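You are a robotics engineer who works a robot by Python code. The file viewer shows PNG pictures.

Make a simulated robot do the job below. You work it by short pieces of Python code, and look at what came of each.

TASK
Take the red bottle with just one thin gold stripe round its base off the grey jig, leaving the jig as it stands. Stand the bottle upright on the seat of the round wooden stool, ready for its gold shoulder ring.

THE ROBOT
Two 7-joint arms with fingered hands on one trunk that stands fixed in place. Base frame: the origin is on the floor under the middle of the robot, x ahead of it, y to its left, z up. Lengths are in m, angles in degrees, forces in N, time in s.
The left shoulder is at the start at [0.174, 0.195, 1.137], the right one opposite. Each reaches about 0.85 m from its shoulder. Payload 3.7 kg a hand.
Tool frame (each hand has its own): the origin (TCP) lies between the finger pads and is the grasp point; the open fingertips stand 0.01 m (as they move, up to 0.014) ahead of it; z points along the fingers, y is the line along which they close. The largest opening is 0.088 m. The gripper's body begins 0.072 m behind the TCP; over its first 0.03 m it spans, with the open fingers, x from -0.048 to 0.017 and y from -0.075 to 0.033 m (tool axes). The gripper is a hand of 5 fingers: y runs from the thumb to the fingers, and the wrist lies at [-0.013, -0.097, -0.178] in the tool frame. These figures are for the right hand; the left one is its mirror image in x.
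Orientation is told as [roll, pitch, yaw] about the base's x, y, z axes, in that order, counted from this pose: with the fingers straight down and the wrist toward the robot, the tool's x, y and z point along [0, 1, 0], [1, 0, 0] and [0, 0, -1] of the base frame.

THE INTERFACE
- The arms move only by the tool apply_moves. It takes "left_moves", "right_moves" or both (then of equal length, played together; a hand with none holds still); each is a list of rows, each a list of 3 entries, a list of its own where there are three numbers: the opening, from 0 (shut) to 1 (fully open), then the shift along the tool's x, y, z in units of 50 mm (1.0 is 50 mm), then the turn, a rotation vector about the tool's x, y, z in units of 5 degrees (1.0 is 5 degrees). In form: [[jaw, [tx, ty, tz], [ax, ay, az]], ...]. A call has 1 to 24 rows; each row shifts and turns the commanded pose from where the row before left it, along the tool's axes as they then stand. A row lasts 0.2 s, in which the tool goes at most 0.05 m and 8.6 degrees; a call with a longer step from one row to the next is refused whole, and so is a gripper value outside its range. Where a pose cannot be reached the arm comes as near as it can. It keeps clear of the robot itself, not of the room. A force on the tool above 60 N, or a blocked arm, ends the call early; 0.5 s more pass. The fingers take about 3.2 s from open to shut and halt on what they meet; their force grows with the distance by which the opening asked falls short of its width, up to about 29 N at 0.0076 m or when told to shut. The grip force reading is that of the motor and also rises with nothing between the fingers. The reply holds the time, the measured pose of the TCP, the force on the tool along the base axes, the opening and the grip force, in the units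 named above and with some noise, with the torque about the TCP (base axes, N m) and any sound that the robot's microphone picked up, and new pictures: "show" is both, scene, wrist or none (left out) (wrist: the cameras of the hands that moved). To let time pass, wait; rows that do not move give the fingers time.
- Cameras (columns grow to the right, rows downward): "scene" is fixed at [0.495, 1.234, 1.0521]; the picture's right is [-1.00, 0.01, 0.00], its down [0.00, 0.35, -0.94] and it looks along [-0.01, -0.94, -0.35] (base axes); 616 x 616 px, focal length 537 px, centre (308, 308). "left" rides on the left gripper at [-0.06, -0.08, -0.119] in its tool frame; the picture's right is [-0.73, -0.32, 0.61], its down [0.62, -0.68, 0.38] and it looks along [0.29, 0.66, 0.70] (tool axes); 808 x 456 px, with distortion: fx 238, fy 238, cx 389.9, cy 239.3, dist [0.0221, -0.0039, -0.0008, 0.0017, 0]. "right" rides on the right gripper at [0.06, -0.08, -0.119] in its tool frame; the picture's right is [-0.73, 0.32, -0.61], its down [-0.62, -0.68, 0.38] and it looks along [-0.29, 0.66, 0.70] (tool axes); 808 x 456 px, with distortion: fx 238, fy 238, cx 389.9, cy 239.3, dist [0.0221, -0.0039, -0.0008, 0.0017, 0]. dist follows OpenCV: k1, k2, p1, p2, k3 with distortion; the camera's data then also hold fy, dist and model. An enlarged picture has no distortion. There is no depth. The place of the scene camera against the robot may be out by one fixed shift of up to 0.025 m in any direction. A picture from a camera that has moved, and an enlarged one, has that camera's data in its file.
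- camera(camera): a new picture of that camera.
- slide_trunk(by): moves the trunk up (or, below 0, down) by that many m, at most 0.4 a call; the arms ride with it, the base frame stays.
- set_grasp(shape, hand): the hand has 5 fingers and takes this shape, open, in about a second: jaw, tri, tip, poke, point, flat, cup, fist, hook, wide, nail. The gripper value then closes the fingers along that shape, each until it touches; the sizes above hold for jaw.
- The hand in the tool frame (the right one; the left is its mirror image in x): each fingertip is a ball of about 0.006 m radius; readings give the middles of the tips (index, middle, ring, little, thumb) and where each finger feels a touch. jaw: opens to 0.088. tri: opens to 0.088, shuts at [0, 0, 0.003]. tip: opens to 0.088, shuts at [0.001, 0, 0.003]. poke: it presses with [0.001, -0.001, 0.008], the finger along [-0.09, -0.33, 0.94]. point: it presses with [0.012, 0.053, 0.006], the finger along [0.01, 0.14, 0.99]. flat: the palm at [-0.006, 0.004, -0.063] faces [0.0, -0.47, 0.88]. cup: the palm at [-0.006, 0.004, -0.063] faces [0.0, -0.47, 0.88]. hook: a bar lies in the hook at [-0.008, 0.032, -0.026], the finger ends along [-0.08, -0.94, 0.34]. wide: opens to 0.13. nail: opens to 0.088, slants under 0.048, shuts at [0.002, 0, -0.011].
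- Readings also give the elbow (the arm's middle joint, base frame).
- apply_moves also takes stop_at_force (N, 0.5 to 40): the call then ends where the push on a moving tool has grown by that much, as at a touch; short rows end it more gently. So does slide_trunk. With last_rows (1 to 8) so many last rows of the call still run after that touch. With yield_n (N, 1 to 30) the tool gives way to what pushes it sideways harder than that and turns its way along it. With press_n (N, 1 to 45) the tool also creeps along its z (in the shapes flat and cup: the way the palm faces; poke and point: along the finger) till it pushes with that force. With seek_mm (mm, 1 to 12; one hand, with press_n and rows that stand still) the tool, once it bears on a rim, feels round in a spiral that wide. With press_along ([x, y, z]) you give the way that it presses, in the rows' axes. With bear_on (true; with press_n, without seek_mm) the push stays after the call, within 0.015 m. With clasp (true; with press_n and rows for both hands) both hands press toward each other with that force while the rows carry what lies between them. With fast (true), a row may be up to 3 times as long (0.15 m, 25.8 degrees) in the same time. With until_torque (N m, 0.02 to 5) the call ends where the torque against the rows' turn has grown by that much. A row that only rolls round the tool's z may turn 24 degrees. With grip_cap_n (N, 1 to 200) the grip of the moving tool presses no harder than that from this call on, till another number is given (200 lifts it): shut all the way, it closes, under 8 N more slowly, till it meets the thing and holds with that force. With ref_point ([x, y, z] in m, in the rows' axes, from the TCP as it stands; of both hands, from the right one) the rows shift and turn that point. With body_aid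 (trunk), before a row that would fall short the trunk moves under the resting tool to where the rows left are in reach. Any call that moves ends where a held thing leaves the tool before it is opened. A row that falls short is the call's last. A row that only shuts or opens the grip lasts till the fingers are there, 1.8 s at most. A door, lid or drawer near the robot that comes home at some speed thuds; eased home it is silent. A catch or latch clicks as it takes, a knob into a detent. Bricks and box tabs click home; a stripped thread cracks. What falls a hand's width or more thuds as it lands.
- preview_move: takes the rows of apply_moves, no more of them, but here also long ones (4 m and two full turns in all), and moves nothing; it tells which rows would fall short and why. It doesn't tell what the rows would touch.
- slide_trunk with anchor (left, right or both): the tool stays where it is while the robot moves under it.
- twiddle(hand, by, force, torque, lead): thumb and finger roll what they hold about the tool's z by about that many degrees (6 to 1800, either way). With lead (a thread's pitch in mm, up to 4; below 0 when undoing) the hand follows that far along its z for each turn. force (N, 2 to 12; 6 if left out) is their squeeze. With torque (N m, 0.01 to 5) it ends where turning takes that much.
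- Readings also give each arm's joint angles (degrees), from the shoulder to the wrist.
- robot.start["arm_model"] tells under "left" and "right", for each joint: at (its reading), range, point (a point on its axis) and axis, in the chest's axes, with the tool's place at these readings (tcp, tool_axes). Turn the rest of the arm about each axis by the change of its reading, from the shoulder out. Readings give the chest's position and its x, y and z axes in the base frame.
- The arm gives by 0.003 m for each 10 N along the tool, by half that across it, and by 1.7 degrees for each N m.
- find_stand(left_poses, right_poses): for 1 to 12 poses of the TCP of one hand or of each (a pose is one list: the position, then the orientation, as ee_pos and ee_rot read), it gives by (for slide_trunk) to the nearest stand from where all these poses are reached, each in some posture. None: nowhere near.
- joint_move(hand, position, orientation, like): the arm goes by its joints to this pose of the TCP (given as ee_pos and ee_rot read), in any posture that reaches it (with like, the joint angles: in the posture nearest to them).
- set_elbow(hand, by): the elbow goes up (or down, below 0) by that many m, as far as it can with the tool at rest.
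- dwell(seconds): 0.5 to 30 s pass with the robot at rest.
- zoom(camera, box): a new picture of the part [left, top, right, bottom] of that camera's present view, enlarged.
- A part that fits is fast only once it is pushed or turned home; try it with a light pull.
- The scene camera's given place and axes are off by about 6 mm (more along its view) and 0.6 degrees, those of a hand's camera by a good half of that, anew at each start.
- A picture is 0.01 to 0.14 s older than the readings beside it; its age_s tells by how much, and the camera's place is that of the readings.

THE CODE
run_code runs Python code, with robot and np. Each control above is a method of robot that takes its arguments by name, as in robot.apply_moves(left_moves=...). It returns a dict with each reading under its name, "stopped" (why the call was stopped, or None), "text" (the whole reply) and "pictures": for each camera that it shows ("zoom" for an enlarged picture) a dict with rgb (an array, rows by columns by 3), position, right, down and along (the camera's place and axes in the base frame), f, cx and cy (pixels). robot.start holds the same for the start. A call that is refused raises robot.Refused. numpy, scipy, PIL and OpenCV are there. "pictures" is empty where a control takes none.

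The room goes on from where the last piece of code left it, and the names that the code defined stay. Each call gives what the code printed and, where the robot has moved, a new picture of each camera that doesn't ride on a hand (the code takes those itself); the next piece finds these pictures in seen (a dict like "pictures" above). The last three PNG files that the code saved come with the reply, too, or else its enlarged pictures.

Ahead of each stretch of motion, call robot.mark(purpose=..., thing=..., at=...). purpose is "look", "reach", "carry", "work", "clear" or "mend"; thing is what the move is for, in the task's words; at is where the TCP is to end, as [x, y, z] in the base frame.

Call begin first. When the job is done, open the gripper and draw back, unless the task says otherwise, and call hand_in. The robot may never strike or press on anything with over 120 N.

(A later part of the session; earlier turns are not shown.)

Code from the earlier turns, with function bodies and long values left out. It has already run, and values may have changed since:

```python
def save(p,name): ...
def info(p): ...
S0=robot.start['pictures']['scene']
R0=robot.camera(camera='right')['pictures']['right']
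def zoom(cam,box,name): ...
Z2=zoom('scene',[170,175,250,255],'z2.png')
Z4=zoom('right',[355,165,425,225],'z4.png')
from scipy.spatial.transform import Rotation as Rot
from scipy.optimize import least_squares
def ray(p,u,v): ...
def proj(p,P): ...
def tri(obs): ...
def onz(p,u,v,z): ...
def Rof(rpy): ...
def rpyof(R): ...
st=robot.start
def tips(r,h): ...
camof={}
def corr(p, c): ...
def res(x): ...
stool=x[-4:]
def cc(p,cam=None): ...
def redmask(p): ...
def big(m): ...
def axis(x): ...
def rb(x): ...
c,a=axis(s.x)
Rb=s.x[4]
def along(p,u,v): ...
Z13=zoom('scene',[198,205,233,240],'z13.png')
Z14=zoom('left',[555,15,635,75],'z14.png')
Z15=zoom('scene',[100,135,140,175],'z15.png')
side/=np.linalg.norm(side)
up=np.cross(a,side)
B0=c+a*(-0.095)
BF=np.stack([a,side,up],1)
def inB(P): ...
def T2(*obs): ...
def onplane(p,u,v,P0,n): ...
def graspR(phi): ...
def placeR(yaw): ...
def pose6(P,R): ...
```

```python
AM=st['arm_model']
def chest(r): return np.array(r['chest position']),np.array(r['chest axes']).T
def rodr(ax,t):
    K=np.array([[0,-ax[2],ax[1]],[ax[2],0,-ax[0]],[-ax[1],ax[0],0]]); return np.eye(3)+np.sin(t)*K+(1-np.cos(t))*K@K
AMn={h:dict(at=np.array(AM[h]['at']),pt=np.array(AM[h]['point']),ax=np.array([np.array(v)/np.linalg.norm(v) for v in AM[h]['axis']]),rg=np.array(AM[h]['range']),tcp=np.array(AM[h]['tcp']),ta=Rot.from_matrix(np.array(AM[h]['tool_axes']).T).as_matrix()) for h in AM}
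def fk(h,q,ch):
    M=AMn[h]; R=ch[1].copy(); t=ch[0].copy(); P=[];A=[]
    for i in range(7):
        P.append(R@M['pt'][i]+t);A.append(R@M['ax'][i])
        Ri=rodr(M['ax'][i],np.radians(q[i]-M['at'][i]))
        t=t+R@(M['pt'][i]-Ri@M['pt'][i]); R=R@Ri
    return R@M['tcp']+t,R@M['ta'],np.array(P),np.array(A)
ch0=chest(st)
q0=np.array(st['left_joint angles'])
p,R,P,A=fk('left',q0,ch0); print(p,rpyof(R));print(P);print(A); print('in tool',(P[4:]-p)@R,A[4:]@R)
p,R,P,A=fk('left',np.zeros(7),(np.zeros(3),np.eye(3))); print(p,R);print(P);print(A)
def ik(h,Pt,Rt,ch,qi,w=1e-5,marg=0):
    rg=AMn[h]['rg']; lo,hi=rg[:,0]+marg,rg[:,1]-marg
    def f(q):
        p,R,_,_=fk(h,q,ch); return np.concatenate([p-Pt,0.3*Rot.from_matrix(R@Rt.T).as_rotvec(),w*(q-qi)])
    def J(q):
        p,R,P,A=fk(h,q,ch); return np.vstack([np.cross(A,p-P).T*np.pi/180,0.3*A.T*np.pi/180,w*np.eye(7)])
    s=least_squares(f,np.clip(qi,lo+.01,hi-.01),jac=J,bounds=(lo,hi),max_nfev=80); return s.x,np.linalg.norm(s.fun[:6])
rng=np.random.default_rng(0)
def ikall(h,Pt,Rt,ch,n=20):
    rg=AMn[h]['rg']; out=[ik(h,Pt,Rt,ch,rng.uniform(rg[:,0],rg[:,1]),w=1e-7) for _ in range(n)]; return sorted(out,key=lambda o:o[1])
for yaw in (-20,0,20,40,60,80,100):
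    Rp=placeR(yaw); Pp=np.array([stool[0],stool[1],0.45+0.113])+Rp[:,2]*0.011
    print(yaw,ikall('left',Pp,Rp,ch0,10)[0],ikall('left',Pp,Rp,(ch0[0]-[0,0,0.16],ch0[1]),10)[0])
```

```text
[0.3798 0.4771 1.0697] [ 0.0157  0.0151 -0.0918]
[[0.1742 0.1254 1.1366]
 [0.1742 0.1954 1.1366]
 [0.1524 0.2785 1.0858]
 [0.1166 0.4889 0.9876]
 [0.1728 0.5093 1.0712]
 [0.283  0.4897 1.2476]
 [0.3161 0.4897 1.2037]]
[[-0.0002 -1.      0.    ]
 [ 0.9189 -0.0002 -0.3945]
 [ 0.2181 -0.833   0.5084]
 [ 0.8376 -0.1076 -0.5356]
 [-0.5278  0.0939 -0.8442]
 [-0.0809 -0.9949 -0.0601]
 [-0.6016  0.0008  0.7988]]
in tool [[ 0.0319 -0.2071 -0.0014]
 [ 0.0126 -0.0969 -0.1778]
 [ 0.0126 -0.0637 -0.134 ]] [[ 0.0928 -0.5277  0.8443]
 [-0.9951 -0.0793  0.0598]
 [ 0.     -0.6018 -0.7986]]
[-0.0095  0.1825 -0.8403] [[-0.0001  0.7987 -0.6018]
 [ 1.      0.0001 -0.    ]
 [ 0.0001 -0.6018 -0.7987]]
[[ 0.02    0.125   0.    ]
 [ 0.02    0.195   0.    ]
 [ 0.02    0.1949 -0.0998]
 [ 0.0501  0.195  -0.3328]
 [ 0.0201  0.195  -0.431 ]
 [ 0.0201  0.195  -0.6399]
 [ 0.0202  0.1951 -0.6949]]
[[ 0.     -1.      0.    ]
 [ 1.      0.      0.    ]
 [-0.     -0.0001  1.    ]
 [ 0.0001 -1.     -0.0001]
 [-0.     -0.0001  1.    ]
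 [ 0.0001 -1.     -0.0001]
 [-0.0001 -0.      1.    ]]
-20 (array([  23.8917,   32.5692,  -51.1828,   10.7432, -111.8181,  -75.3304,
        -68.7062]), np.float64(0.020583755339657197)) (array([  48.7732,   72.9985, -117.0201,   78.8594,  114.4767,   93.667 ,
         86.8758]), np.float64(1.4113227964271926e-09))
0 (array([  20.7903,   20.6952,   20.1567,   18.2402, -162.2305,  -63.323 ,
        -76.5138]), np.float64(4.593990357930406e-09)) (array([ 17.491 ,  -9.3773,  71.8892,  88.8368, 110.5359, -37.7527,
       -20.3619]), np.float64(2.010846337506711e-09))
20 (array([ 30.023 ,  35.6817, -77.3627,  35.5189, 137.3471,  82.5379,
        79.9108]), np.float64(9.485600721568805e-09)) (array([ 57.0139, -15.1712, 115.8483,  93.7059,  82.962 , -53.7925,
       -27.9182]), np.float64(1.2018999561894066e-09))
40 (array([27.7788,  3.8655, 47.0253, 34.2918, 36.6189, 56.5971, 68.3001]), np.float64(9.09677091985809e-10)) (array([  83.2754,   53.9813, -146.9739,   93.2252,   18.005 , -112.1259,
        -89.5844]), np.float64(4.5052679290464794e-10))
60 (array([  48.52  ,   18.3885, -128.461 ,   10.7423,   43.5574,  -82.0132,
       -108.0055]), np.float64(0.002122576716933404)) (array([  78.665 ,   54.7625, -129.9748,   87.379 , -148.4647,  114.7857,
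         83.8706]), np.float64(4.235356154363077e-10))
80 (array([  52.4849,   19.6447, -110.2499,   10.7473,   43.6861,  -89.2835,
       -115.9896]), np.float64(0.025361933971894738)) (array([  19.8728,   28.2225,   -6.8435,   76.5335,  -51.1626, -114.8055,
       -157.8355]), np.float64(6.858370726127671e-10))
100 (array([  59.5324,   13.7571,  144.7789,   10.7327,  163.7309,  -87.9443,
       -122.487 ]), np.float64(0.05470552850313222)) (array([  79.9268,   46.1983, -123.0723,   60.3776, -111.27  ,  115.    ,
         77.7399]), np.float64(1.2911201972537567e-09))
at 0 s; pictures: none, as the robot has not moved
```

```python
def rows_from(P0,R0_,poses,jaws):
    rows=[];P,R=np.array(P0),np.array(R0_)
    if np.isscalar(jaws): jaws=[jaws]*len(poses)
    for (Pn,Rn),j in zip(poses,jaws):
        rows.append([float(j),[float(v) for v in R.T@(Pn-P)/0.05],[float(v) for v in np.degrees(Rot.from_matrix(R.T@Rn).as_rotvec())/5]]);P,R=Pn,Rn
    return rows
PL,RL=np.array(st['left_ee_pos']),Rof(st['left_ee_rot'])
for yaw in (10,30,50):
    Rp=placeR(yaw); Pp=np.array([stool[0],stool[1],0.45+0.113])+Rp[:,2]*0.011
    r=robot.preview_move(left_moves=rows_from(PL,RL,[(Pp+[0,0,0.3],Rp),(Pp+[0,0,0.2],Rp),(Pp+[0,0,0.1],Rp),(Pp+[0,0,0.05],Rp),(Pp,Rp)],1)); print(yaw,r['text'])
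for phi in (0,20,40):
    Rg=graspR(phi); Pg=B0+a*0.113+Rg[:,2]*0.011
    r=robot.preview_move(left_moves=rows_from(PL,RL,[(Pg-Rg[:,2]*0.09,Rg),(Pg,Rg)],1)); print(phi,r['text'])
```

```text
10 every row is in reach
left fingertips at the last pose, as now bent (base frame): [[0.395, 0.599, 0.569], [0.395, 0.6, 0.555], [0.392, 0.6, 0.541], [0.377, 0.595, 0.528], [0.411, 0.501, 0.564]]
30 every row is in reach
left fingertips at the last pose, as now bent (base frame): [[0.377, 0.598, 0.569], [0.377, 0.599, 0.555], [0.375, 0.597, 0.541], [0.362, 0.588, 0.528], [0.426, 0.511, 0.564]]
50 left hand would fall short: row 2, 3, 4, 5 (row 2: joint 7 at its end (1 is at the shoulder); short by 0.051 m and 0.0 degrees; another posture of the arm reaches the last pose; with body_aid the robot looks for a place from which the rows are in reach)
left fingertips at the last pose, as now bent (base frame): [[0.361, 0.59, 0.569], [0.361, 0.591, 0.555], [0.359, 0.589, 0.541], [0.35, 0.576, 0.528], [0.436, 0.526, 0.564]]
0 left hand would fall short: row 1, 2 (row 1: joint 4 at its end (1 is at the shoulder); short by 0.404 m and 73.0 degrees; another posture of the arm reaches the last pose; with body_aid the robot looks for a place from which the rows are in reach)
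left fingertips at the last pose, as now bent (base frame): [[0.772, 0.127, 0.893], [0.761, 0.127, 0.885], [0.747, 0.126, 0.881], [0.728, 0.123, 0.889], [0.774, 0.028, 0.891]]
20 left hand would fall short: row 1, 2 (row 1: the arm would meet the other arm; short by 0.101 m and 18.0 degrees; another posture of the arm reaches the last pose; with body_aid the robot looks for a place from which the rows are in reach)
left fingertips at the last pose, as now bent (base frame): [[0.781, 0.12, 0.879], [0.769, 0.12, 0.871], [0.755, 0.12, 0.867], [0.736, 0.122, 0.874], [0.766, 0.026, 0.907]]
40 left hand would fall short: row 2 (row 2: the arm would meet the other arm; short by 0.059 m and 0.0 degrees; another posture of the arm reaches the last pose; with body_aid the robot looks for a place from which the rows are in reach)
left fingertips at the last pose, as now bent (base frame): [[0.787, 0.108, 0.868], [0.776, 0.107, 0.86], [0.762, 0.108, 0.855], [0.744, 0.116, 0.861], [0.757, 0.03, 0.922]]
at 0 s; pictures: scene
```

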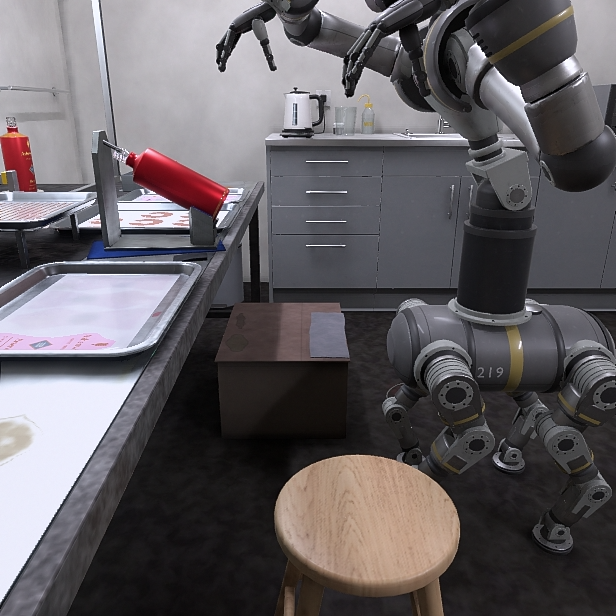

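```python
def listik(P,R,ch,n=30):
    o=[s for s in ikall('left',P,R,ch,n) if s[1]<1e-4]
    o=sorted(o,key=lambda s:(s[0][5]>0,s[0][2]))
    last=None
    for q,e in o:
        if last is not None and np.abs(q-last).max()<18: continue
        last=q; print('  ',np.round(q),'elbow',np.round(fk('left',q,ch)[2][3],2))
for phi in (0,20,40):
    Rg=graspR(phi); Pg=B0+a*0.113+Rg[:,2]*0.011
    print('phi',phi); listik(Pg,Rg,ch0)
for yaw in (10,25):
    Rp=placeR(yaw); Pp=np.array([stool[0],stool[1],0.45+0.113])+Rp[:,2]*0.011
    print('yaw',yaw); listik(Pp,Rp,ch0)
```

```text
phi 0
   [  94.    8.  -73.   69.   23. -113.  149.] elbow [0.49 0.22 1.03]
   [  74.   -7.  -32.   69.  -28. -112.  119.] elbow [0.44 0.14 0.94]
   [  69.  -21.  -11.   69.  -54. -101.  107.] elbow [0.41 0.07 0.93]
   [ 133.   -5. -144.   69.  -88.   76.   -8.] elbow [0.5  0.15 1.22]
   [ 105.   10.  -91.   69. -138.  107.  -21.] elbow [0.5  0.22 1.08]
   [ 76.  -5. -36.  69. 157. 113. -58.] elbow [0.45 0.15 0.95]
   [ 69. -18. -15.  69. 131. 104. -71.] elbow [0.41 0.08 0.93]
phi 20
   [ 118.   20. -108.   82.   62.  -80.  167.] elbow [0.5  0.28 1.15]
   [ 96.  20. -74.  82.  38. -98. 153.] elbow [0.48 0.28 1.04]
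   [  73.    4.  -34.   82.   -2. -107.  124.] elbow [0.44 0.2  0.93]
   [  67.  -10.  -16.   82.  -23. -104.  107.] elbow [0.41 0.13 0.91]
   [ 110.   21.  -96.   82. -126.   87.  -18.] elbow [0.49 0.29 1.11]
   [  89.   17.  -63.   82. -151.  102.  -34.] elbow [0.47 0.27 1.01]
phi 40
   [ 97.  31. -77.  88.  51. -76. 151.] elbow [0.46 0.34 1.05]
   [ 73.  15. -36.  88.  24. -94. 128.] elbow [0.43 0.27 0.94]
   [ 64.  -9.  -6.  88.  -7. -99. 100.] elbow [0.4  0.14 0.9 ]
   [ 103.   31.  -86.   88. -124.   72.  -26.] elbow [0.47 0.34 1.08]
yaw 10
   [  44.   30. -144.   31.    2.  -86.  -79.] elbow [0.25 0.35 0.85]
   [  40.   34. -120.   31.  -18.  -85.  -85.] elbow [0.23 0.36 0.85]
   [ 28.  36. -77.  31. -54. -79. -94.] elbow [0.2  0.37 0.85]
   [ 20.  32. -45.  31. -80. -72. -97.] elbow [0.17 0.35 0.84]
   [  17.   27.  -21.   31. -102.  -66.  -97.] elbow [0.16 0.34 0.83]
   [  16.   20.    6.   31. -130.  -59.  -93.] elbow [0.15 0.31 0.82]
   [ 35.   7. 103.  31. 114. -63. -64.] elbow [0.23 0.26 0.81]
   [  36.   35. -107.   31.  150.   84.   92.] elbow [0.22 0.36 0.85]
   [ 26.  35. -69.  31. 120.  78.  85.] elbow [0.19 0.36 0.85]
   [ 16.  25. -11.  31.  67.  63.  84.] elbow [0.16 0.33 0.83]
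   [16. 18. 16. 31. 38. 57. 90.] elbow [0.16 0.3  0.82]
   [18. 14. 32. 31. 19. 55. 95.] elbow [0.16 0.29 0.82]
   [ 29.   7.  79.  31. -39.  57. 111.] elbow [0.2  0.26 0.81]
yaw 25
   [  50.   29. -142.   36.   16.  -87.  -85.] elbow [0.28 0.34 0.86]
   [  43.   34. -115.   36.   -8.  -88.  -93.] elbow [0.25 0.36 0.86]
   [  30.   35.  -74.   36.  -41.  -83. -103.] elbow [0.21 0.36 0.85]
   [  24.   32.  -51.   36.  -59.  -79. -108.] elbow [0.19 0.35 0.84]
   [  18.   25.  -21.   36.  -85.  -70. -111.] elbow [0.17 0.33 0.83]
   [  23.    6.   47.   36. -160.  -51.  -97.] elbow [0.18 0.25 0.81]
   [ 30.   1.  75.  36. 163. -51. -85.] elbow [0.21 0.23 0.81]
   [ 37.   1.  96.  36. 138. -54. -77.] elbow [0.24 0.23 0.81]
   [ 49.   7. 140.  36.  90. -68. -70.] elbow [0.29 0.26 0.83]
   [  51.   28. -147.   36. -160.   87.   96.] elbow [0.28 0.34 0.85]
   [ 21.  29. -37.  36. 109.  75.  71.] elbow [0.18 0.34 0.84]
   [21.  7. 40. 36. 29. 52. 80.] elbow [0.18 0.26 0.81]
   [26.  3. 59. 36.  4. 50. 88.] elbow [0.2  0.24 0.81]
   [ 33.   1.  83.  36. -27.  52.  99.] elbow [0.23 0.23 0.81]
at 0 s; pictures: none, as the robot has not moved
```

```python
from scipy.spatial.transform import Slerp
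def slerp(Ra,Rb_,t): return Ra@Rot.from_rotvec(t*Rot.from_matrix(Ra.T@Rb_).as_rotvec()).as_matrix()
def ease(t): return t*t*(3-2*t)
def ang(Ra,Rb_): return np.degrees(Rot.from_matrix(Ra.T@Rb_).magnitude())
def track(h,poses,q,ch,show=True,every=2):
    qs=[]
    for i,(P,R) in enumerate(poses):
        q,e=ik(h,P,R,ch,q,w=2e-5); qs.append(q)
        if show and (i%every==0 or i==len(poses)-1):
            J=fk(h,q,ch)[2]; print(i,np.round(q),round(e,4),'tcp',np.round(P,3),'elb',np.round(J[3],2),'wr',np.round(J[5],2))
    return qs
def chk(rows): return max(np.linalg.norm(r[1]) for r in rows)*50,max(np.linalg.norm(r[2]) for r in rows)*5
PHI=32; SG=0.112; DEEP=0.011
Rg=graspR(PHI); Pg=B0+a*SG+Rg[:,2]*DEEP; Ppre=Pg-Rg[:,2]*0.085
N=20
ts=[ease((i+1)/N) for i in range(N)]
Pc=Ppre-Rg[:,2]*0.10
pl=[((1-t)**2*PL+2*t*(1-t)*Pc+t*t*Ppre,slerp(RL,Rg,t)) for t in ts]
PR,RR=np.array(st['right_ee_pos']),Rof(st['right_ee_rot'])
PR1=np.array([0.52,-0.24,1.11])
pr=[(PR+(PR1-PR)*ease(min(1,(i+1)/13)),RR) for i in range(N)]
track('left',pl,q0,ch0); track('right',pr,np.array(st['right_joint angles']),ch0,every=4)
lr=rows_from(PL,RL,pl,1); rr=rows_from(PR,RR,pr,1); print(chk(lr),chk(rr))
print(robot.preview_move(left_moves=rows_from(PL,RL,pl+[(Pg,Rg),(Pg-0.05*a+0.01*up,Rg)],1),right_moves=rows_from(PR,RR,pr+[pr[-1]]*2,1))['text'])
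```

```text
0 [   2.   57.   78.  129.   86. -110.    7.] 0.0 tcp [0.385 0.472 1.068] elb [0.12 0.49 0.99] wr [0.29 0.49 1.25]
2 [   1.   60.   71.  132.   83. -105.   20.] 0.0 tcp [0.417 0.44  1.064] elb [0.13 0.5  1.  ] wr [0.32 0.45 1.24]
4 [  1.  70.  58. 135.  79. -95.  42.] 0.0 tcp [0.471 0.385 1.056] elb [0.15 0.52 1.05] wr [0.37 0.4  1.23]
6 [ -5.  90.  48. 134.  75. -79.  72.] 0.0 tcp [0.533 0.321 1.045] elb [0.2  0.53 1.15] wr [0.43 0.33 1.22]
8 [-17. 111.  49. 128.  73. -69. 102.] 0.0 tcp [0.595 0.258 1.03 ] elb [0.28 0.5  1.23] wr [0.49 0.27 1.2 ]
10 [-27. 126.  52. 120.  72. -65. 124.] 0.0 tcp [0.647 0.204 1.013] elb [0.35 0.45 1.26] wr [0.54 0.21 1.19]
12 [-34. 136.  55. 112.  73. -64. 140.] 0.0 tcp [0.687 0.163 0.995] elb [0.4  0.41 1.26] wr [0.58 0.17 1.17]
14 [-38. 142.  57. 106.  74. -64. 153.] 0.0 tcp [0.712 0.135 0.979] elb [0.43 0.38 1.25] wr [0.6  0.14 1.15]
16 [-42. 146.  58. 102.  74. -64. 162.] 0.0 tcp [0.726 0.12  0.965] elb [0.45 0.36 1.24] wr [0.62 0.13 1.14]
18 [-44. 147.  60. 101.  74. -65. 167.] 0.0 tcp [0.732 0.114 0.957] elb [0.45 0.36 1.23] wr [0.62 0.12 1.13]
19 [-44. 147.  60. 100.  74. -65. 167.] 0.0 tcp [0.732 0.113 0.956] elb [0.45 0.36 1.23] wr [0.62 0.12 1.13]
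0 [ 131.   11.  -79.  101. -109.  100.  -93.] 0.0 tcp [0.599 0.087 1.121] elb [ 0.49 -0.23  1.24] wr [0.5  0.07 1.3 ]
4 [ 130.   29.  -77.  118. -106.  101.  -94.] 0.0 tcp [ 0.574 -0.017  1.118] elb [ 0.47 -0.33  1.22] wr [ 0.48 -0.03  1.3 ]
8 [ 128.   58.  -71.  133. -100.   97. -107.] 0.0 tcp [ 0.538 -0.165  1.113] elb [ 0.37 -0.46  1.19] wr [ 0.44 -0.18  1.29]
12 [ 127.   74.  -69.  136.  -97.   93. -119.] 0.0 tcp [ 0.52 -0.24  1.11] elb [ 0.29 -0.51  1.17] wr [ 0.42 -0.25  1.29]
16 [ 127.   74.  -69.  136.  -97.   93. -119.] 0.0 tcp [ 0.52 -0.24  1.11] elb [ 0.29 -0.51  1.17] wr [ 0.42 -0.25  1.29]
19 [ 127.   74.  -69.  136.  -97.   93. -119.] 0.0 tcp [ 0.52 -0.24  1.11] elb [ 0.29 -0.51  1.17] wr [ 0.42 -0.25  1.29]
(np.float64(45.97276102553916), np.float64(6.978851385557332)) (np.float64(39.42123947053999), np.float64(0.0))
left hand would fall short: row 21, 22 (row 21: joint 1, 2 at its end (1 is at the shoulder); short by 0.043 m and 0.0 degrees; another posture of the arm reaches the last pose; with body_aid the robot looks for a place from which the rows are in reach)
left fingertips at the last pose, as now bent (base frame): [[0.735, 0.11, 0.856], [0.724, 0.11, 0.848], [0.71, 0.11, 0.844], [0.691, 0.116, 0.851], [0.711, 0.025, 0.901]]
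right fingertips at the last pose, as now bent (base frame): [[0.569, -0.235, 1.109], [0.57, -0.249, 1.108], [0.57, -0.263, 1.111], [0.568, -0.276, 1.127], [0.47, -0.24, 1.11]]
at 0 s; pictures: scene
```

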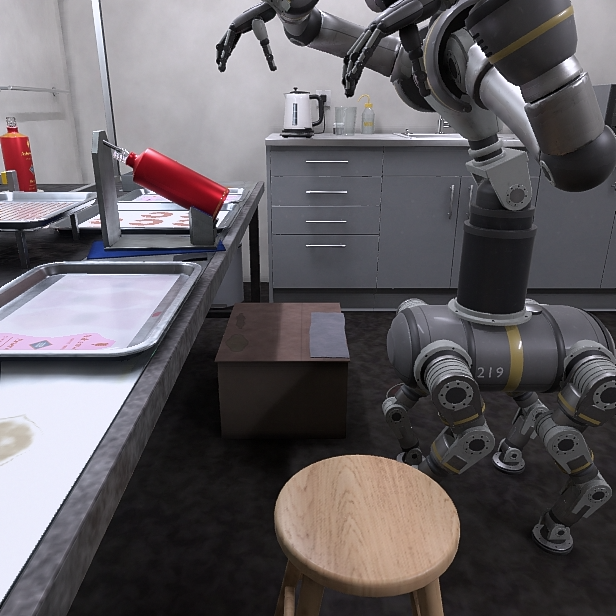

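```python
qpre,e=ik('left',Ppre,Rg,ch0,np.array([85,25,-55,100,40,-90,135.])); print(qpre,e)
ts=[ease((i+1)/N) for i in range(N)]
p00,R00,_,_=fk('left',q0,ch0)
pl=[]
for t in ts:
    p,R,J,_=fk('left',q0+(qpre-q0)*t,ch0); pl.append((p+(PL-p00)*(1-t),R))
track('left',pl,q0,ch0)
print([np.round(rpyof(R)) for p,R in pl[::3]])
lr=rows_from(PL,RL,pl,1); print(chk(lr))
print(robot.preview_move(left_moves=rows_from(PL,RL,pl+[(Pg,Rg),(Pg-0.05*a+0.01*up,Rg)],1),right_moves=rows_from(PR,RR,pr+[pr[-1]]*2,1)))
```

```text
[  86.7084   30.3304  -52.7703  100.3427   40.1185 -102.6675  143.2183] 4.064596051945716e-07
0 [   2.   56.   78.  128.   86. -110.    7.] 0.0 tcp [0.383 0.476 1.067] elb [0.12 0.49 0.99] wr [0.29 0.49 1.24]
2 [   1.   56.   73.  127.   85. -107.   14.] 0.0 tcp [0.402 0.47  1.05 ] elb [0.12 0.49 0.98] wr [0.31 0.5  1.23]
4 [   2.   57.   63.  124.   83. -100.   29.] 0.0 tcp [0.439 0.451 1.022] elb [0.12 0.49 0.98] wr [0.35 0.5  1.2 ]
6 [  5.  61.  48. 120.  83. -91.  48.] 0.0 tcp [0.494 0.415 0.992] elb [0.15 0.5  1.  ] wr [0.41 0.48 1.16]
8 [ 16.  74.  20. 116.  85. -76.  72.] 0.0 tcp [0.557 0.359 0.968] elb [0.19 0.52 1.05] wr [0.48 0.44 1.14]
10 [ 52.  58. -11. 112.  71. -90.  92.] 0.0 tcp [0.617 0.288 0.954] elb [0.28 0.48 0.99] wr [0.54 0.37 1.12]
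12 [ 66.  44. -24. 108.  59. -98. 109.] 0.0 tcp [0.665 0.217 0.949] elb [0.36 0.42 0.97] wr [0.59 0.29 1.12]
14 [  73.   34.  -32.  105.   47. -104.  122.] 0.0 tcp [0.698 0.163 0.949] elb [0.4  0.37 0.97] wr [0.61 0.21 1.13]
16 [  77.   28.  -38.  102.   37. -107.  130.] 0.0 tcp [0.719 0.13  0.952] elb [0.43 0.33 0.97] wr [0.62 0.15 1.13]
18 [  79.   25.  -41.  101.   32. -108.  135.] 0.0 tcp [0.731 0.115 0.956] elb [0.44 0.32 0.97] wr [0.62 0.12 1.13]
19 [  80.   24.  -42.  100.   31. -108.  135.] 0.0 tcp [0.732 0.113 0.956] elb [0.44 0.31 0.98] wr [0.62 0.12 1.13]
[array([-1.,  0.,  1.]), array([-13.,   4.,  10.]), array([-29.,  16.,  23.]), array([-36.,  31.,  37.]), array([-31.,  38.,  55.]), array([-29.,  33.,  70.]), array([-32.,  28.,  77.])]
(np.float64(47.325129331918326), np.float64(8.757656914609056))
{'stopped': None, 'text': 'every row is in reach\nleft fingertips at the last pose, as now bent (base frame): [[0.735, 0.11, 0.856], [0.724, 0.109, 0.849], [0.71, 0.11, 0.844], [0.691, 0.116, 0.851], [0.711, 0.025, 0.901]]\nright fingertips at the last pose, as now bent (base frame): [[0.569, -0.235, 1.109], [0.57, -0.249, 1.108], [0.57, -0.263, 1.111], [0.568, -0.276, 1.127], [0.47, -0.24, 1.11]]', 'every row is in reach': '', 'left fingertips at the last pose, as now bent (base frame)': [[0.735, 0.11, 0.856], [0.724, 0.109, 0.849], [0.71, 0.11, 0.844], [0.691, 0.116, 0.851], [0.711, 0.025, 0.901]], 'right fingertips at the last pose, as now bent (base frame)': [[0.569, -0.235, 1.109], [0.57, -0.249, 1.108], [0.57, -0.263, 1.111], [0.568, -0.276, 1.127], [0.47, -0.24, 1.11]], 'pictures': {}}
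at 0 s; pictures: scene
```

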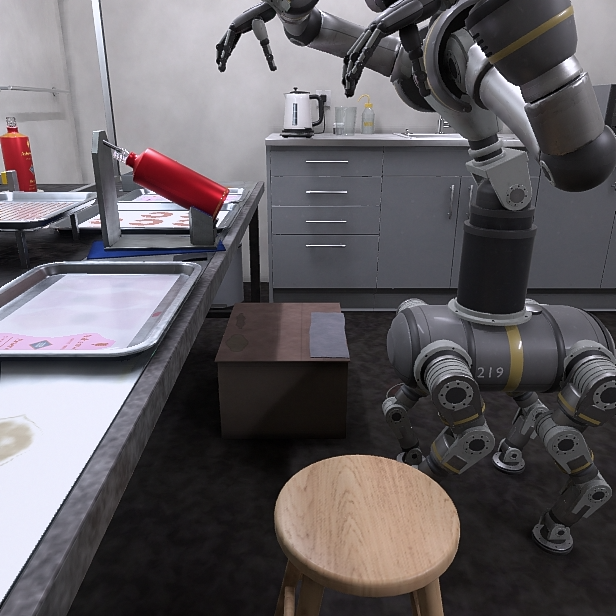

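```python
qg,e=ik('left',Pg,Rg,ch0,qpre); print('qg',qg)
Pout=Pg-0.06*a+0.035*up
qo,e=ik('left',Pout,Rg,ch0,qg); print('qo',qo,Pout)
YAW=20
Rp=placeR(YAW); Pp=np.array([stool[0],stool[1],0.45+SG])+Rp[:,2]*DEEP
print('angle',ang(Rg,Rp))
M=12
Pa=Pp+[0,0,0.06]
def bez(pts_,t):
    p=[np.array(v,float) for v in pts_]
    while len(p)>1: p=[(1-t)*p[i]+t*p[i+1] for i in range(len(p)-1)]
    return p[0]
car=[(bez([Pout,Pout+[-0.12,0.06,0.03],Pa+[0.08,0,0.25],Pa],t),slerp(Rg,Rp,ease(t))) for t in np.arange(1,2*M+1)/(2*M)]
track('left',car,qo,ch0,every=1)
al=pl[2::3]+[pl[-1],(Pg,Rg),(Pout,Rg)]+car[1::2]+[(Pp,Rp)]
ar=pr[2::3]+[pr[-1]]*(len(al)-len(pr[2::3]))
print(len(al),robot.preview_move(left_moves=rows_from(PL,RL,al,1),right_moves=rows_from(PR,RR,ar,1))['text'])
```

```text
qg [ 85.1662  22.1013 -57.8101  86.7209  33.8905 -93.3701 142.8965]
qo [  80.4243   26.7641  -57.8689  104.0537   33.5417 -101.5467  150.6942] [0.7005 0.0661 0.8951]
angle 76.60689966139894
0 [  79.   29.  -57.  108.   34. -103.  152.] 0.0 tcp [0.686 0.075 0.898] elb [0.43 0.33 0.97] wr [0.58 0.08 1.07]
1 [  78.   32.  -57.  113.   33. -104.  153.] 0.0 tcp [0.671 0.088 0.901] elb [0.42 0.35 0.97] wr [0.56 0.09 1.07]
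2 [  77.   35.  -57.  117.   33. -106.  155.] 0.0 tcp [0.656 0.104 0.902] elb [0.41 0.36 0.97] wr [0.54 0.1  1.07]
3 [  75.   38.  -57.  122.   31. -106.  157.] 0.0 tcp [0.642 0.123 0.903] elb [0.4  0.38 0.97] wr [0.52 0.12 1.07]
4 [  73.   42.  -57.  126.   29. -106.  159.] 0.0 tcp [0.628 0.144 0.902] elb [0.38 0.4  0.97] wr [0.5  0.13 1.06]
5 [  70.   46.  -57.  130.   26. -106.  161.] 0.0 tcp [0.614 0.167 0.9  ] elb [0.36 0.42 0.98] wr [0.48 0.14 1.05]
6 [  68.   51.  -57.  134.   22. -105.  164.] 0.0 tcp [0.601 0.192 0.897] elb [0.34 0.44 0.98] wr [0.46 0.16 1.04]
7 [  65.   56.  -58.  137.   17. -104.  167.] 0.0 tcp [0.588 0.219 0.893] elb [0.32 0.46 0.99] wr [0.44 0.18 1.03]
8 [  61.   61.  -59.  140.   12. -102.  170.] 0.0 tcp [0.574 0.246 0.888] elb [0.29 0.47 1.  ] wr [0.42 0.19 1.02]
9 [  52.   65.  -54.  141.    5. -100.  172.] 0.0 tcp [0.561 0.274 0.881] elb [0.26 0.49 1.  ] wr [0.41 0.21 1.  ]
10 [ 37.  66. -43. 141.  -4. -97. 172.] 0.0 tcp [0.549 0.303 0.873] elb [0.23 0.49 0.99] wr [0.39 0.23 0.98]
11 [ 20.  65. -30. 140. -12. -93. 172.] 0.0 tcp [0.536 0.331 0.864] elb [0.19 0.49 0.98] wr [0.38 0.25 0.96]
12 [  6.  61. -18. 138. -21. -88. 172.] 0.0 tcp [0.524 0.36  0.853] elb [0.15 0.48 0.97] wr [0.36 0.27 0.93]
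13 [ -4.  55.  -9. 135. -29. -81. 172.] 0.0 tcp [0.512 0.387 0.84 ] elb [0.11 0.47 0.95] wr [0.35 0.28 0.91]
14 [-10.  47.  -2. 131. -37. -74. 172.] 0.0 tcp [0.5   0.414 0.826] elb [0.07 0.44 0.93] wr [0.34 0.3  0.88]
15 [-12.  37.   4. 126. -45. -64. 172.] 0.0 tcp [0.488 0.439 0.811] elb [0.04 0.4  0.91] wr [0.33 0.32 0.85]
16 [-12.  25.  11. 120. -53. -52. 172.] 0.0 tcp [0.477 0.463 0.793] elb [0.02 0.34 0.88] wr [0.32 0.33 0.82]
17 [ -8.  11.  20. 114. -62. -37. 172.] 0.0 tcp [0.465 0.484 0.774] elb [0.02 0.27 0.85] wr [0.32 0.35 0.8 ]
18 [  2.  -6.  37. 107. -75. -15. 172.] 0.0 tcp [0.454 0.503 0.754] elb [0.07 0.18 0.82] wr [0.31 0.36 0.76]
19 [ 21. -19.  63. 100. -67.  11. 148.] 0.0 tcp [0.444 0.52  0.731] elb [0.16 0.11 0.81] wr [0.3  0.38 0.73]
20 [ 27. -19.  73.  92. -60.  21. 138.] 0.0 tcp [0.433 0.533 0.707] elb [0.2  0.11 0.81] wr [0.29 0.39 0.7 ]
21 [ 31. -17.  79.  84. -56.  28. 131.] 0.0 tcp [0.422 0.543 0.68 ] elb [0.21 0.13 0.81] wr [0.29 0.39 0.67]
22 [ 33. -14.  84.  75. -52.  35. 126.] 0.0 tcp [0.412 0.549 0.652] elb [0.22 0.15 0.81] wr [0.28 0.4  0.64]
23 [ 33. -10.  87.  65. -49.  41. 121.] 0.0 tcp [0.402 0.551 0.622] elb [0.23 0.17 0.81] wr [0.27 0.4  0.61]
22 every row is in reach
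left fingertips at the last pose, as now bent (base frame): [[0.386, 0.599, 0.568], [0.386, 0.6, 0.554], [0.384, 0.599, 0.54], [0.369, 0.592, 0.527], [0.419, 0.506, 0.563]]
right fingertips at the last pose, as now bent (base frame): [[0.569, -0.235, 1.109], [0.57, -0.249, 1.108], [0.57, -0.263, 1.111], [0.568, -0.276, 1.127], [0.47, -0.24, 1.11]]
at 0 s; pictures: scene
```

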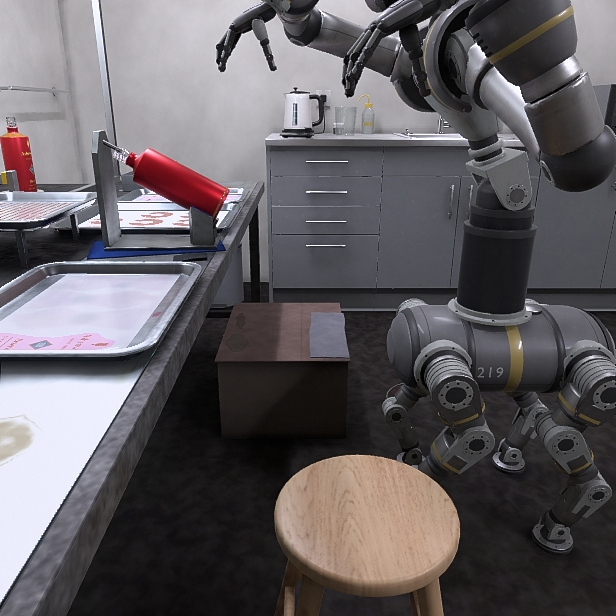

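```python
qa,e=ik('left',Pa,Rp,ch0,np.array([10,22,-5,60,60,60,85.])); print(qa,e)
car=[fk('left',qo+(qa-qo)*t,ch0)[:2] for t in np.arange(1,25)/24]
for (p,R),t in zip(car[1::2],np.arange(2,25,2)/24): print(np.round(qo+(qa-qo)*t),p,'axis',-R[:,0],'base',p+R[:,0]*SG,'mouth',p-R[:,0]*0.13,'z',R[:,2])
print(sum(ang(car[i][1],car[i+1][1]) for i in range(23)))
```

```text
[ 2.1579 18.1345 10.5353 64.6242 73.5338 52.0334 58.2937] 2.2315095838378882e-06
[ 74.  26. -52. 101.  37. -89. 143.] [0.7069 0.0387 0.8689] axis [0.8898 0.0274 0.4554] base [0.6072 0.0357 0.8179] mouth [0.8225 0.0423 0.9281] z [ 0.3486 -0.6849 -0.6399]
[ 67.  25. -46.  97.  40. -76. 135.] [0.7142 0.0215 0.8503] axis [0.8793 0.0362 0.4749] base [0.6157 0.0175 0.7971] mouth [0.8285 0.0262 0.9121] z [ 0.2981 -0.8195 -0.4895]
[ 61.  25. -41.  94.  44. -63. 128.] [0.7236 0.018  0.8362] axis [0.8478 0.0937 0.5219] base [0.6286 0.0075 0.7777] mouth [0.8338 0.0302 0.904 ] z [ 0.2956 -0.9007 -0.3184]
[ 54.  24. -35.  91.  47. -50. 120.] [0.7343 0.0308 0.8226] axis [0.7913 0.1963 0.5791] base [0.6457 0.0088 0.7577] mouth [0.8372 0.0563 0.8979] z [ 0.3402 -0.9283 -0.1503]
[ 48.  23. -29.  88.  50. -38. 112.] [0.7435 0.0612 0.8058] axis [0.7014 0.3264 0.6336] base [0.665  0.0246 0.7348] mouth [0.8347 0.1036 0.8881] z [ 0.4251 -0.9051 -0.0043]
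[ 41.  22. -24.  84.  54. -25. 104.] [0.7468 0.1088 0.7831] axis [0.5726 0.4561 0.6812] base [0.6827 0.0577 0.7068] mouth [0.8212 0.1681 0.8717] z [ 0.5393 -0.8354  0.106 ]
[ 35.  22. -18.  81.  57. -12.  97.] [0.7388 0.1716 0.7539] axis [0.409  0.5523 0.7264] base [0.693  0.1097 0.6725] mouth [0.792  0.2434 0.8483] z [ 0.6688 -0.723   0.1731]
[ 28.  21. -12.  78.  60.   1.  89.] [0.7142 0.2459 0.7195] axis [0.2285 0.5855 0.7778] base [0.6886 0.1803 0.6324] mouth [0.7439 0.322  0.8206] z [ 0.7976 -0.5707  0.1953]
[22. 20. -7. 74. 64. 14. 81.] [0.6688 0.327  0.6835] axis [0.0627 0.5378 0.8407] base [0.6618 0.2668 0.5894] mouth [0.677  0.3969 0.7928] z [ 0.9075 -0.3813  0.1761]
[15. 20. -1. 71. 67. 26. 74.] [0.6007 0.409  0.6514] axis [-0.0504  0.4085  0.9113] base [0.6063 0.3633 0.5493] mouth [0.5941 0.4621 0.7698] z [ 0.9792 -0.1591  0.1254]
[ 9. 19.  5. 68. 70. 39. 66.] [0.5105 0.4858 0.629 ] axis [-0.0771  0.2171  0.9731] base [0.5191 0.4615 0.52  ] mouth [0.5005 0.5141 0.7555] z [0.9944 0.087  0.0593]
[ 2. 18. 11. 65. 74. 52. 58.] [0.402  0.5515 0.622 ] axis [-0. -0.  1.] base [0.402  0.5515 0.51  ] mouth [0.402  0.5515 0.752 ] z [0.9397 0.342  0.    ]
157.9577274091361
at 0 s; pictures: none, as the robot has not moved
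```

```python
for u,v in [(262,183),(225,250),(170,345),(100,465),(20,605)]: print(onz(cc(S0),u,v,0.76))
for u,v in [(0,142),(130,222),(250,302),(400,385)]: print('R',onz(cc(R0),u,v,0.76))
def optpath(qs,qe,ch,n=14,init=None):
    rg=AMn['left']['rg']
    def per(q):
        p,R,J,_=fk('left',q,ch); r=[]
        for s_ in (SG,0,-0.07):
            b=p+R[:,0]*s_-R[:,2]*DEEP
            dx,dz=0.61-b[0],b[2]-0.79
            d=np.hypot(dx,dz) if (dx>0 and dz>0) else max(dx,dz)
            r.append(max(0,0.09-d)*8)
        r+=list(np.maximum(0,rg[:,0]+14-q)*0.01)+list(np.maximum(0,q-rg[:,1]+14)*0.01)
        r.append(max(0,0.27-J[3][1])*4)
        return np.concatenate([np.radians(q)*0.16,p*1.6,R.ravel()*0.22]),np.array(r)
    fs,fe=per(qs)[0],per(qe)[0]
    D1=np.diff(np.eye(n+2),axis=0); D=np.vstack([D1,2*np.diff(D1,axis=0)])
    def f(x):
        o=[per(q) for q in x.reshape(n,7)]; F=np.array([fs]+[k[0] for k in o]+[fe])
        return np.concatenate([(D@F).ravel()]+[k[1] for k in o])
    def jac(x):
        Q=x.reshape(n,7); nf=len(fs); nr=len(per(qs)[1]); Jm=np.zeros((D.shape[0]*nf+n*nr,n*7))
        for i in range(n):
            f0,r0=per(Q[i])
            for j in range(7):
                q=Q[i].copy();q[j]+=1e-3;f1,r1=per(q)
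                Jm[:D.shape[0]*nf,i*7+j]=np.outer(D[:,i+1],(f1-f0)/1e-3).ravel()
                Jm[D.shape[0]*nf+i*nr:D.shape[0]*nf+(i+1)*nr,i*7+j]=(r1-r0)/1e-3
        return Jm
    x0=np.array([qs+(qe-qs)*t for t in np.arange(1,n+1)/(n+1)]).ravel() if init is None else init.ravel()
    s=least_squares(f,x0,jac=jac,max_nfev=40); return np.vstack([qs,s.x.reshape(n,7),qe]),s.cost
Q,cst=optpath(qo,qa,ch0); print(cst)
for q in Q:
    p,R,J,_=fk('left',q,ch0); print(np.round(q),np.round(p,3),'axis',np.round(-R[:,0],2),'z',np.round(R[:,2],2),'elb',np.round(J[3],2))
```

```text
[ 0.6606 -1.0003  0.76  ]
[0.6604 0.1078 0.76  ]
[0.6636 0.604  0.76  ]
[0.6656 0.8531 0.76  ]
[0.6657 0.9916 0.76  ]
R [0.6545 0.5115 0.76  ]
R [0.6539 0.3494 0.76  ]
R [0.6438 0.1411 0.76  ]
R [ 0.6578 -0.2208  0.76  ]
0.08047600907508673
[  80.   27.  -58.  104.   34. -102.  151.] [0.7   0.066 0.895] axis [0.88 0.06 0.48] z [ 0.44 -0.5  -0.74] elb [0.44 0.32 0.98]
[  70.   32.  -44.  114.   35. -103.  143.] [0.672 0.107 0.91 ] axis [0.88 0.06 0.48] z [ 0.42 -0.58 -0.7 ] elb [0.4  0.35 0.95]
[  58.   35.  -30.  121.   34. -101.  136.] [0.649 0.147 0.911] axis [0.86 0.07 0.51] z [ 0.43 -0.63 -0.65] elb [0.35 0.37 0.92]
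[ 46.  37. -17. 127.  33. -96. 128.] [0.629 0.186 0.904] axis [0.83 0.08 0.56] z [ 0.46 -0.66 -0.59] elb [0.3  0.39 0.89]
[ 33.  36.  -4. 130.  33. -89. 120.] [0.61  0.224 0.893] axis [0.78 0.09 0.62] z [ 0.5  -0.67 -0.54] elb [0.24 0.39 0.87]
[ 21.  34.   7. 132.  33. -80. 113.] [0.59  0.262 0.878] axis [0.73 0.11 0.68] z [ 0.56 -0.67 -0.49] elb [0.18 0.38 0.86]
[ 10.  30.  16. 132.  34. -69. 105.] [0.569 0.298 0.861] axis [0.66 0.13 0.74] z [ 0.62 -0.65 -0.44] elb [0.13 0.37 0.86]
[  1.  25.  23. 130.  35. -57.  98.] [0.547 0.332 0.84 ] axis [0.58 0.15 0.8 ] z [ 0.69 -0.61 -0.39] elb [0.08 0.35 0.86]
[ -5.  21.  27. 126.  37. -44.  91.] [0.528 0.365 0.814] axis [0.49 0.16 0.85] z [ 0.76 -0.56 -0.33] elb [0.05 0.33 0.86]
[ -8.  17.  28. 120.  39. -30.  84.] [0.509 0.396 0.786] axis [0.4  0.17 0.9 ] z [ 0.83 -0.48 -0.28] elb [0.02 0.31 0.86]
[-10.  14.  28. 112.  43. -16.  78.] [0.491 0.426 0.757] axis [0.31 0.17 0.94] z [ 0.89 -0.39 -0.22] elb [0.01 0.29 0.86]
[-10.  13.  27. 104.  47.  -2.  72.] [0.473 0.454 0.728] axis [0.21 0.15 0.96] z [ 0.95 -0.27 -0.17] elb [0.01 0.28 0.86]
[-9. 13. 24. 95. 53. 12. 67.] [0.455 0.48  0.699] axis [0.13 0.13 0.98] z [ 0.98 -0.14 -0.12] elb [0.02 0.28 0.85]
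[-7. 14. 21. 86. 59. 25. 62.] [0.438 0.505 0.672] axis [0.07 0.09 0.99] z [ 1.    0.01 -0.07] elb [0.03 0.29 0.85]
[-3. 16. 16. 76. 66. 39. 60.] [0.42  0.529 0.646] axis [0.02 0.05 1.  ] z [ 0.98  0.17 -0.03] elb [0.05 0.3  0.84]
[ 2. 18. 11. 65. 74. 52. 58.] [0.402 0.551 0.622] axis [-0. -0.  1.] z [0.94 0.34 0.  ] elb [0.08 0.3  0.84]
at 0 s; pictures: none, as the robot has not moved
```

```python
N=22
ts=[ease((i+1)/N) for i in range(N)]
pl=[]
for t in ts:
    p,R,J,_=fk('left',q0+(qpre-q0)*t,ch0); pl.append((p+(PL-p00)*(1-t)+np.array([0,0,0.025*(t**3*(1-t))/0.1055]),R))
pl[-1]=(Ppre,Rg)
pr=[(PR+(PR1-PR)*ease(min(1,(i+1)/14)),RR) for i in range(N)]
tp=np.array([[0,-0.078,0],[-0.005,0.08,0],[0.036,0.08,0]])
print('min clear',min(np.linalg.norm(inB(p+tp@R.T)[:,1:],axis=1).min() for p,R in pl)-Rb)
lr=rows_from(PL,RL,pl,0.9); rr=rows_from(PR,RR,pr,1); print(chk(lr),chk(rr))
pv=robot.preview_move(left_moves=lr,right_moves=rr)['text']; print(pv)
assert pv.startswith('every row')
robot.mark(purpose='reach',thing='red bottle with one thin gold stripe, on the grey jig',at=[float(v) for v in Pg])
r=robot.set_grasp(shape='wide',hand='left')
r=robot.apply_moves(left_moves=lr,right_moves=rr,show='both'); print(r['text'])
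CP,CR=Ppre.copy(),Rg.copy()
L1=r['pictures']['left'];save(L1,'l1.png'); R1=r['pictures']['right'];save(R1,'r1.png')
Z16=zoom('scene',[70,50,290,270],'z16.png')
```

```text
min clear 0.06890984462780184
(np.float64(42.5485728543809), np.float64(7.93162730550937)) (np.float64(36.42827070791706), np.float64(0.0))
every row is in reach
left fingertips at the last pose, as now bent (base frame): [[0.747, 0.156, 0.935], [0.735, 0.155, 0.927], [0.721, 0.156, 0.922], [0.703, 0.162, 0.929], [0.722, 0.071, 0.979]]
right fingertips at the last pose, as now bent (base frame): [[0.569, -0.235, 1.109], [0.57, -0.249, 1.108], [0.57, -0.263, 1.111], [0.568, -0.276, 1.127], [0.47, -0.24, 1.11]]
time_s: 5.8
left_ee_pos: [0.7323, 0.1161, 0.9572]
left_ee_rot: [-32.9, 27.6, 77.1]
left_wrist_force: [-0.2, 0.6, 0.7]
left_wrist_torque: [0.01, 0.0, 0.01]
left_gripper_width: 0.1169
left_grip_force: 0.1
left_shape: wide
left_fingertips: [[-0.0046, 0.0639, -0.0067], [0.0099, 0.0636, -0.006], [0.0227, 0.0651, -0.0092], [0.0363, 0.0614, -0.0274], [0.0001, -0.0652, -0.0077]]
left_joint angles: [-44.3, 146.6, 59.9, 100.7, 73.5, -64.7, 167.5]
left_elbow: [0.4548, 0.3591, 1.227]
right_ee_pos: [0.5194, -0.2415, 1.1109]
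right_ee_rot: [0.0, -0.1, -0.2]
right_wrist_force: [-0.1, -0.1, 0.3]
right_wrist_torque: [-0.03, -0.04, 0.01]
right_gripper_width: 0.0877
right_grip_force: 0.0
right_shape: jaw
right_fingertips: [[0.005, 0.0489, 0.0019], [-0.0095, 0.0503, 0.0028], [-0.0228, 0.0506, 0.0003], [-0.0354, 0.0485, -0.0159], [-0.0001, -0.0496, 0.0012]]
right_joint angles: [129.8, 74.1, -72.2, 135.9, -96.5, 92.0, -119.2]
right_elbow: [0.2872, -0.5057, 1.1756]
left joints allow a turn about the tool's z of: [120.0, -20.0]
right joints allow a turn about the tool's z of: [300.0, -40.0]
trunk travel left (down, up): [-0.16, 0.256]
chest position: [0.1561, -0.0006, 1.1444]
chest axes: [[0.9082, -0.0001, -0.4186], [0.0, 1.0, -0.0001], [0.4186, 0.0001, 0.9082]]
at 6 s; pictures: scene, l1.png, r1.png, z16.png
```

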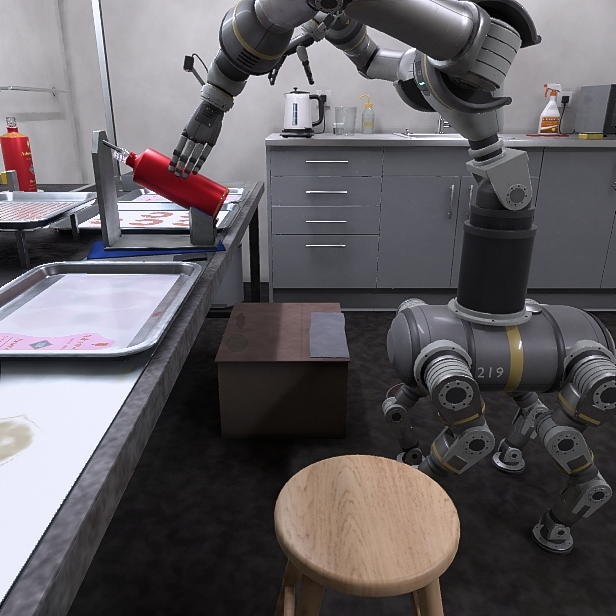

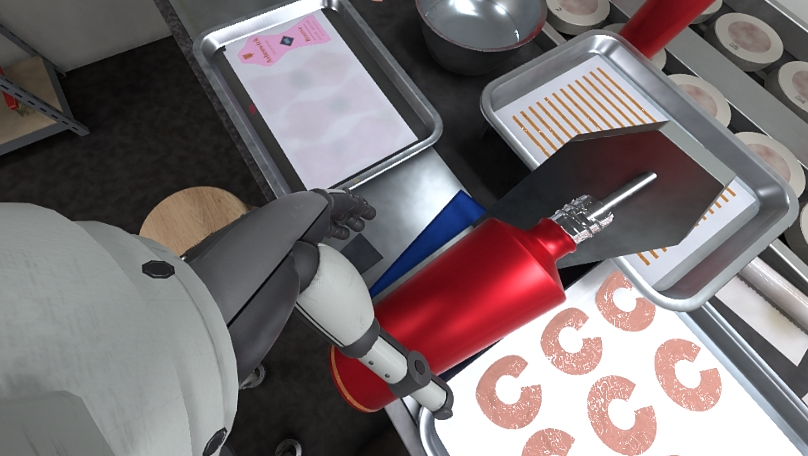

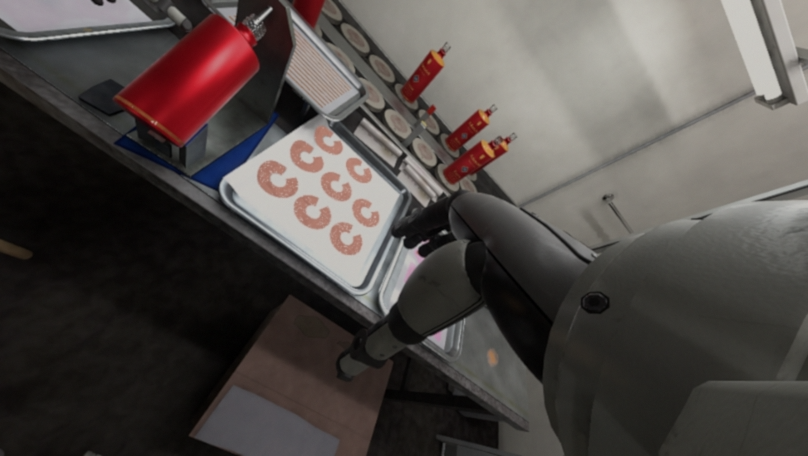

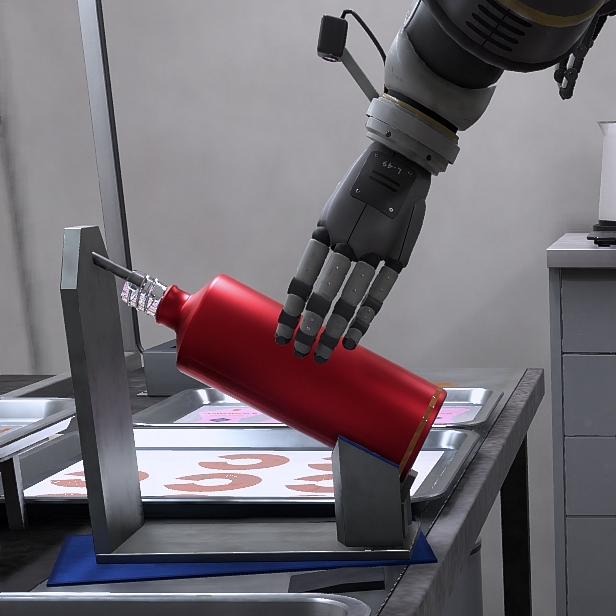

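```python
cur=r; ch=chest(r); qc=np.array(r['left_joint angles'])
camof[id(L1)]=2;camof[id(R1)]=1;camof[id(Z16)]=0
Z17=zoom('left',[520,160,680,260],'z17.png');camof[id(Z17)]=2
Z18=zoom('left',[310,190,610,420],'z18.png');camof[id(Z18)]=2
Z19=zoom('right',[215,0,295,55],'z19.png');camof[id(Z19)]=1
for sg in (0.112,0.128):
  for phi in (32,40,45,50,55,60,70):
    R_=graspR(phi); P_=B0+a*sg+R_[:,2]*DEEP
    q,e=ik('left',P_,R_,ch,qc,w=2e-6,marg=0); q2,e2=ik('left',P_,R_,ch,qc,w=2e-6,marg=3); print(sg,phi,np.round(q),round(e,4),np.round(q2),round(e2,4))
```

```text
0.112 32 [-66. 147.  79.  93.  59. -70. 163.] 0.0281 [-63. 144.  76.  97.  60. -67. 164.] 0.0456
0.112 40 [-66. 147.  79.  91.  63. -63. 160.] 0.0102 [-63. 144.  75.  94.  64. -59. 161.] 0.0282
0.112 45 [-66. 147.  78.  89.  66. -57. 157.] 0.0001 [-63. 144.  74.  93.  66. -54. 159.] 0.0183
0.112 50 [-59. 147.  67.  89.  73. -46. 157.] 0.0 [-63. 144.  73.  91.  70. -49. 156.] 0.0094
0.112 55 [-57. 147.  61.  89.  79. -37. 153.] 0.0 [-63. 144.  72.  89.  75. -43. 151.] 0.0017
0.112 60 [-58. 145.  63.  88.  84. -33. 147.] 0.0 [-60. 144.  66.  88.  82. -34. 146.] 0.0
0.112 70 [-61. 143.  64.  85. 103. -24. 125.] 0.0 [-62. 142.  65.  85. 102. -25. 126.] 0.0
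0.128 32 [-66. 147.  80.  91.  60. -70. 160.] 0.0334 [-63. 144.  77.  95.  61. -66. 162.] 0.0506
0.128 40 [-66. 147.  80.  89.  64. -62. 157.] 0.0159 [-63. 144.  76.  92.  65. -59. 159.] 0.0336
0.128 45 [-66. 147.  79.  87.  67. -57. 154.] 0.0061 [-63. 144.  75.  91.  68. -54. 156.] 0.024
0.128 50 [-63. 147.  74.  85.  73. -50. 152.] 0.0 [-63. 144.  74.  89.  72. -49. 153.] 0.0154
0.128 55 [-59. 147.  66.  85.  81. -39. 148.] 0.0 [-63. 144.  73.  87.  77. -43. 148.] 0.008
0.128 60 [-59. 146.  66.  84.  87. -34. 142.] 0.0 [-63. 144.  71.  85.  84. -38. 142.] 0.0022
0.128 70 [-60. 144.  63.  81. 109. -25. 120.] 0.0 [-63. 143.  67.  81. 105. -28. 121.] 0.0
at 6 s; pictures: z17.png, z18.png, z19.png
```

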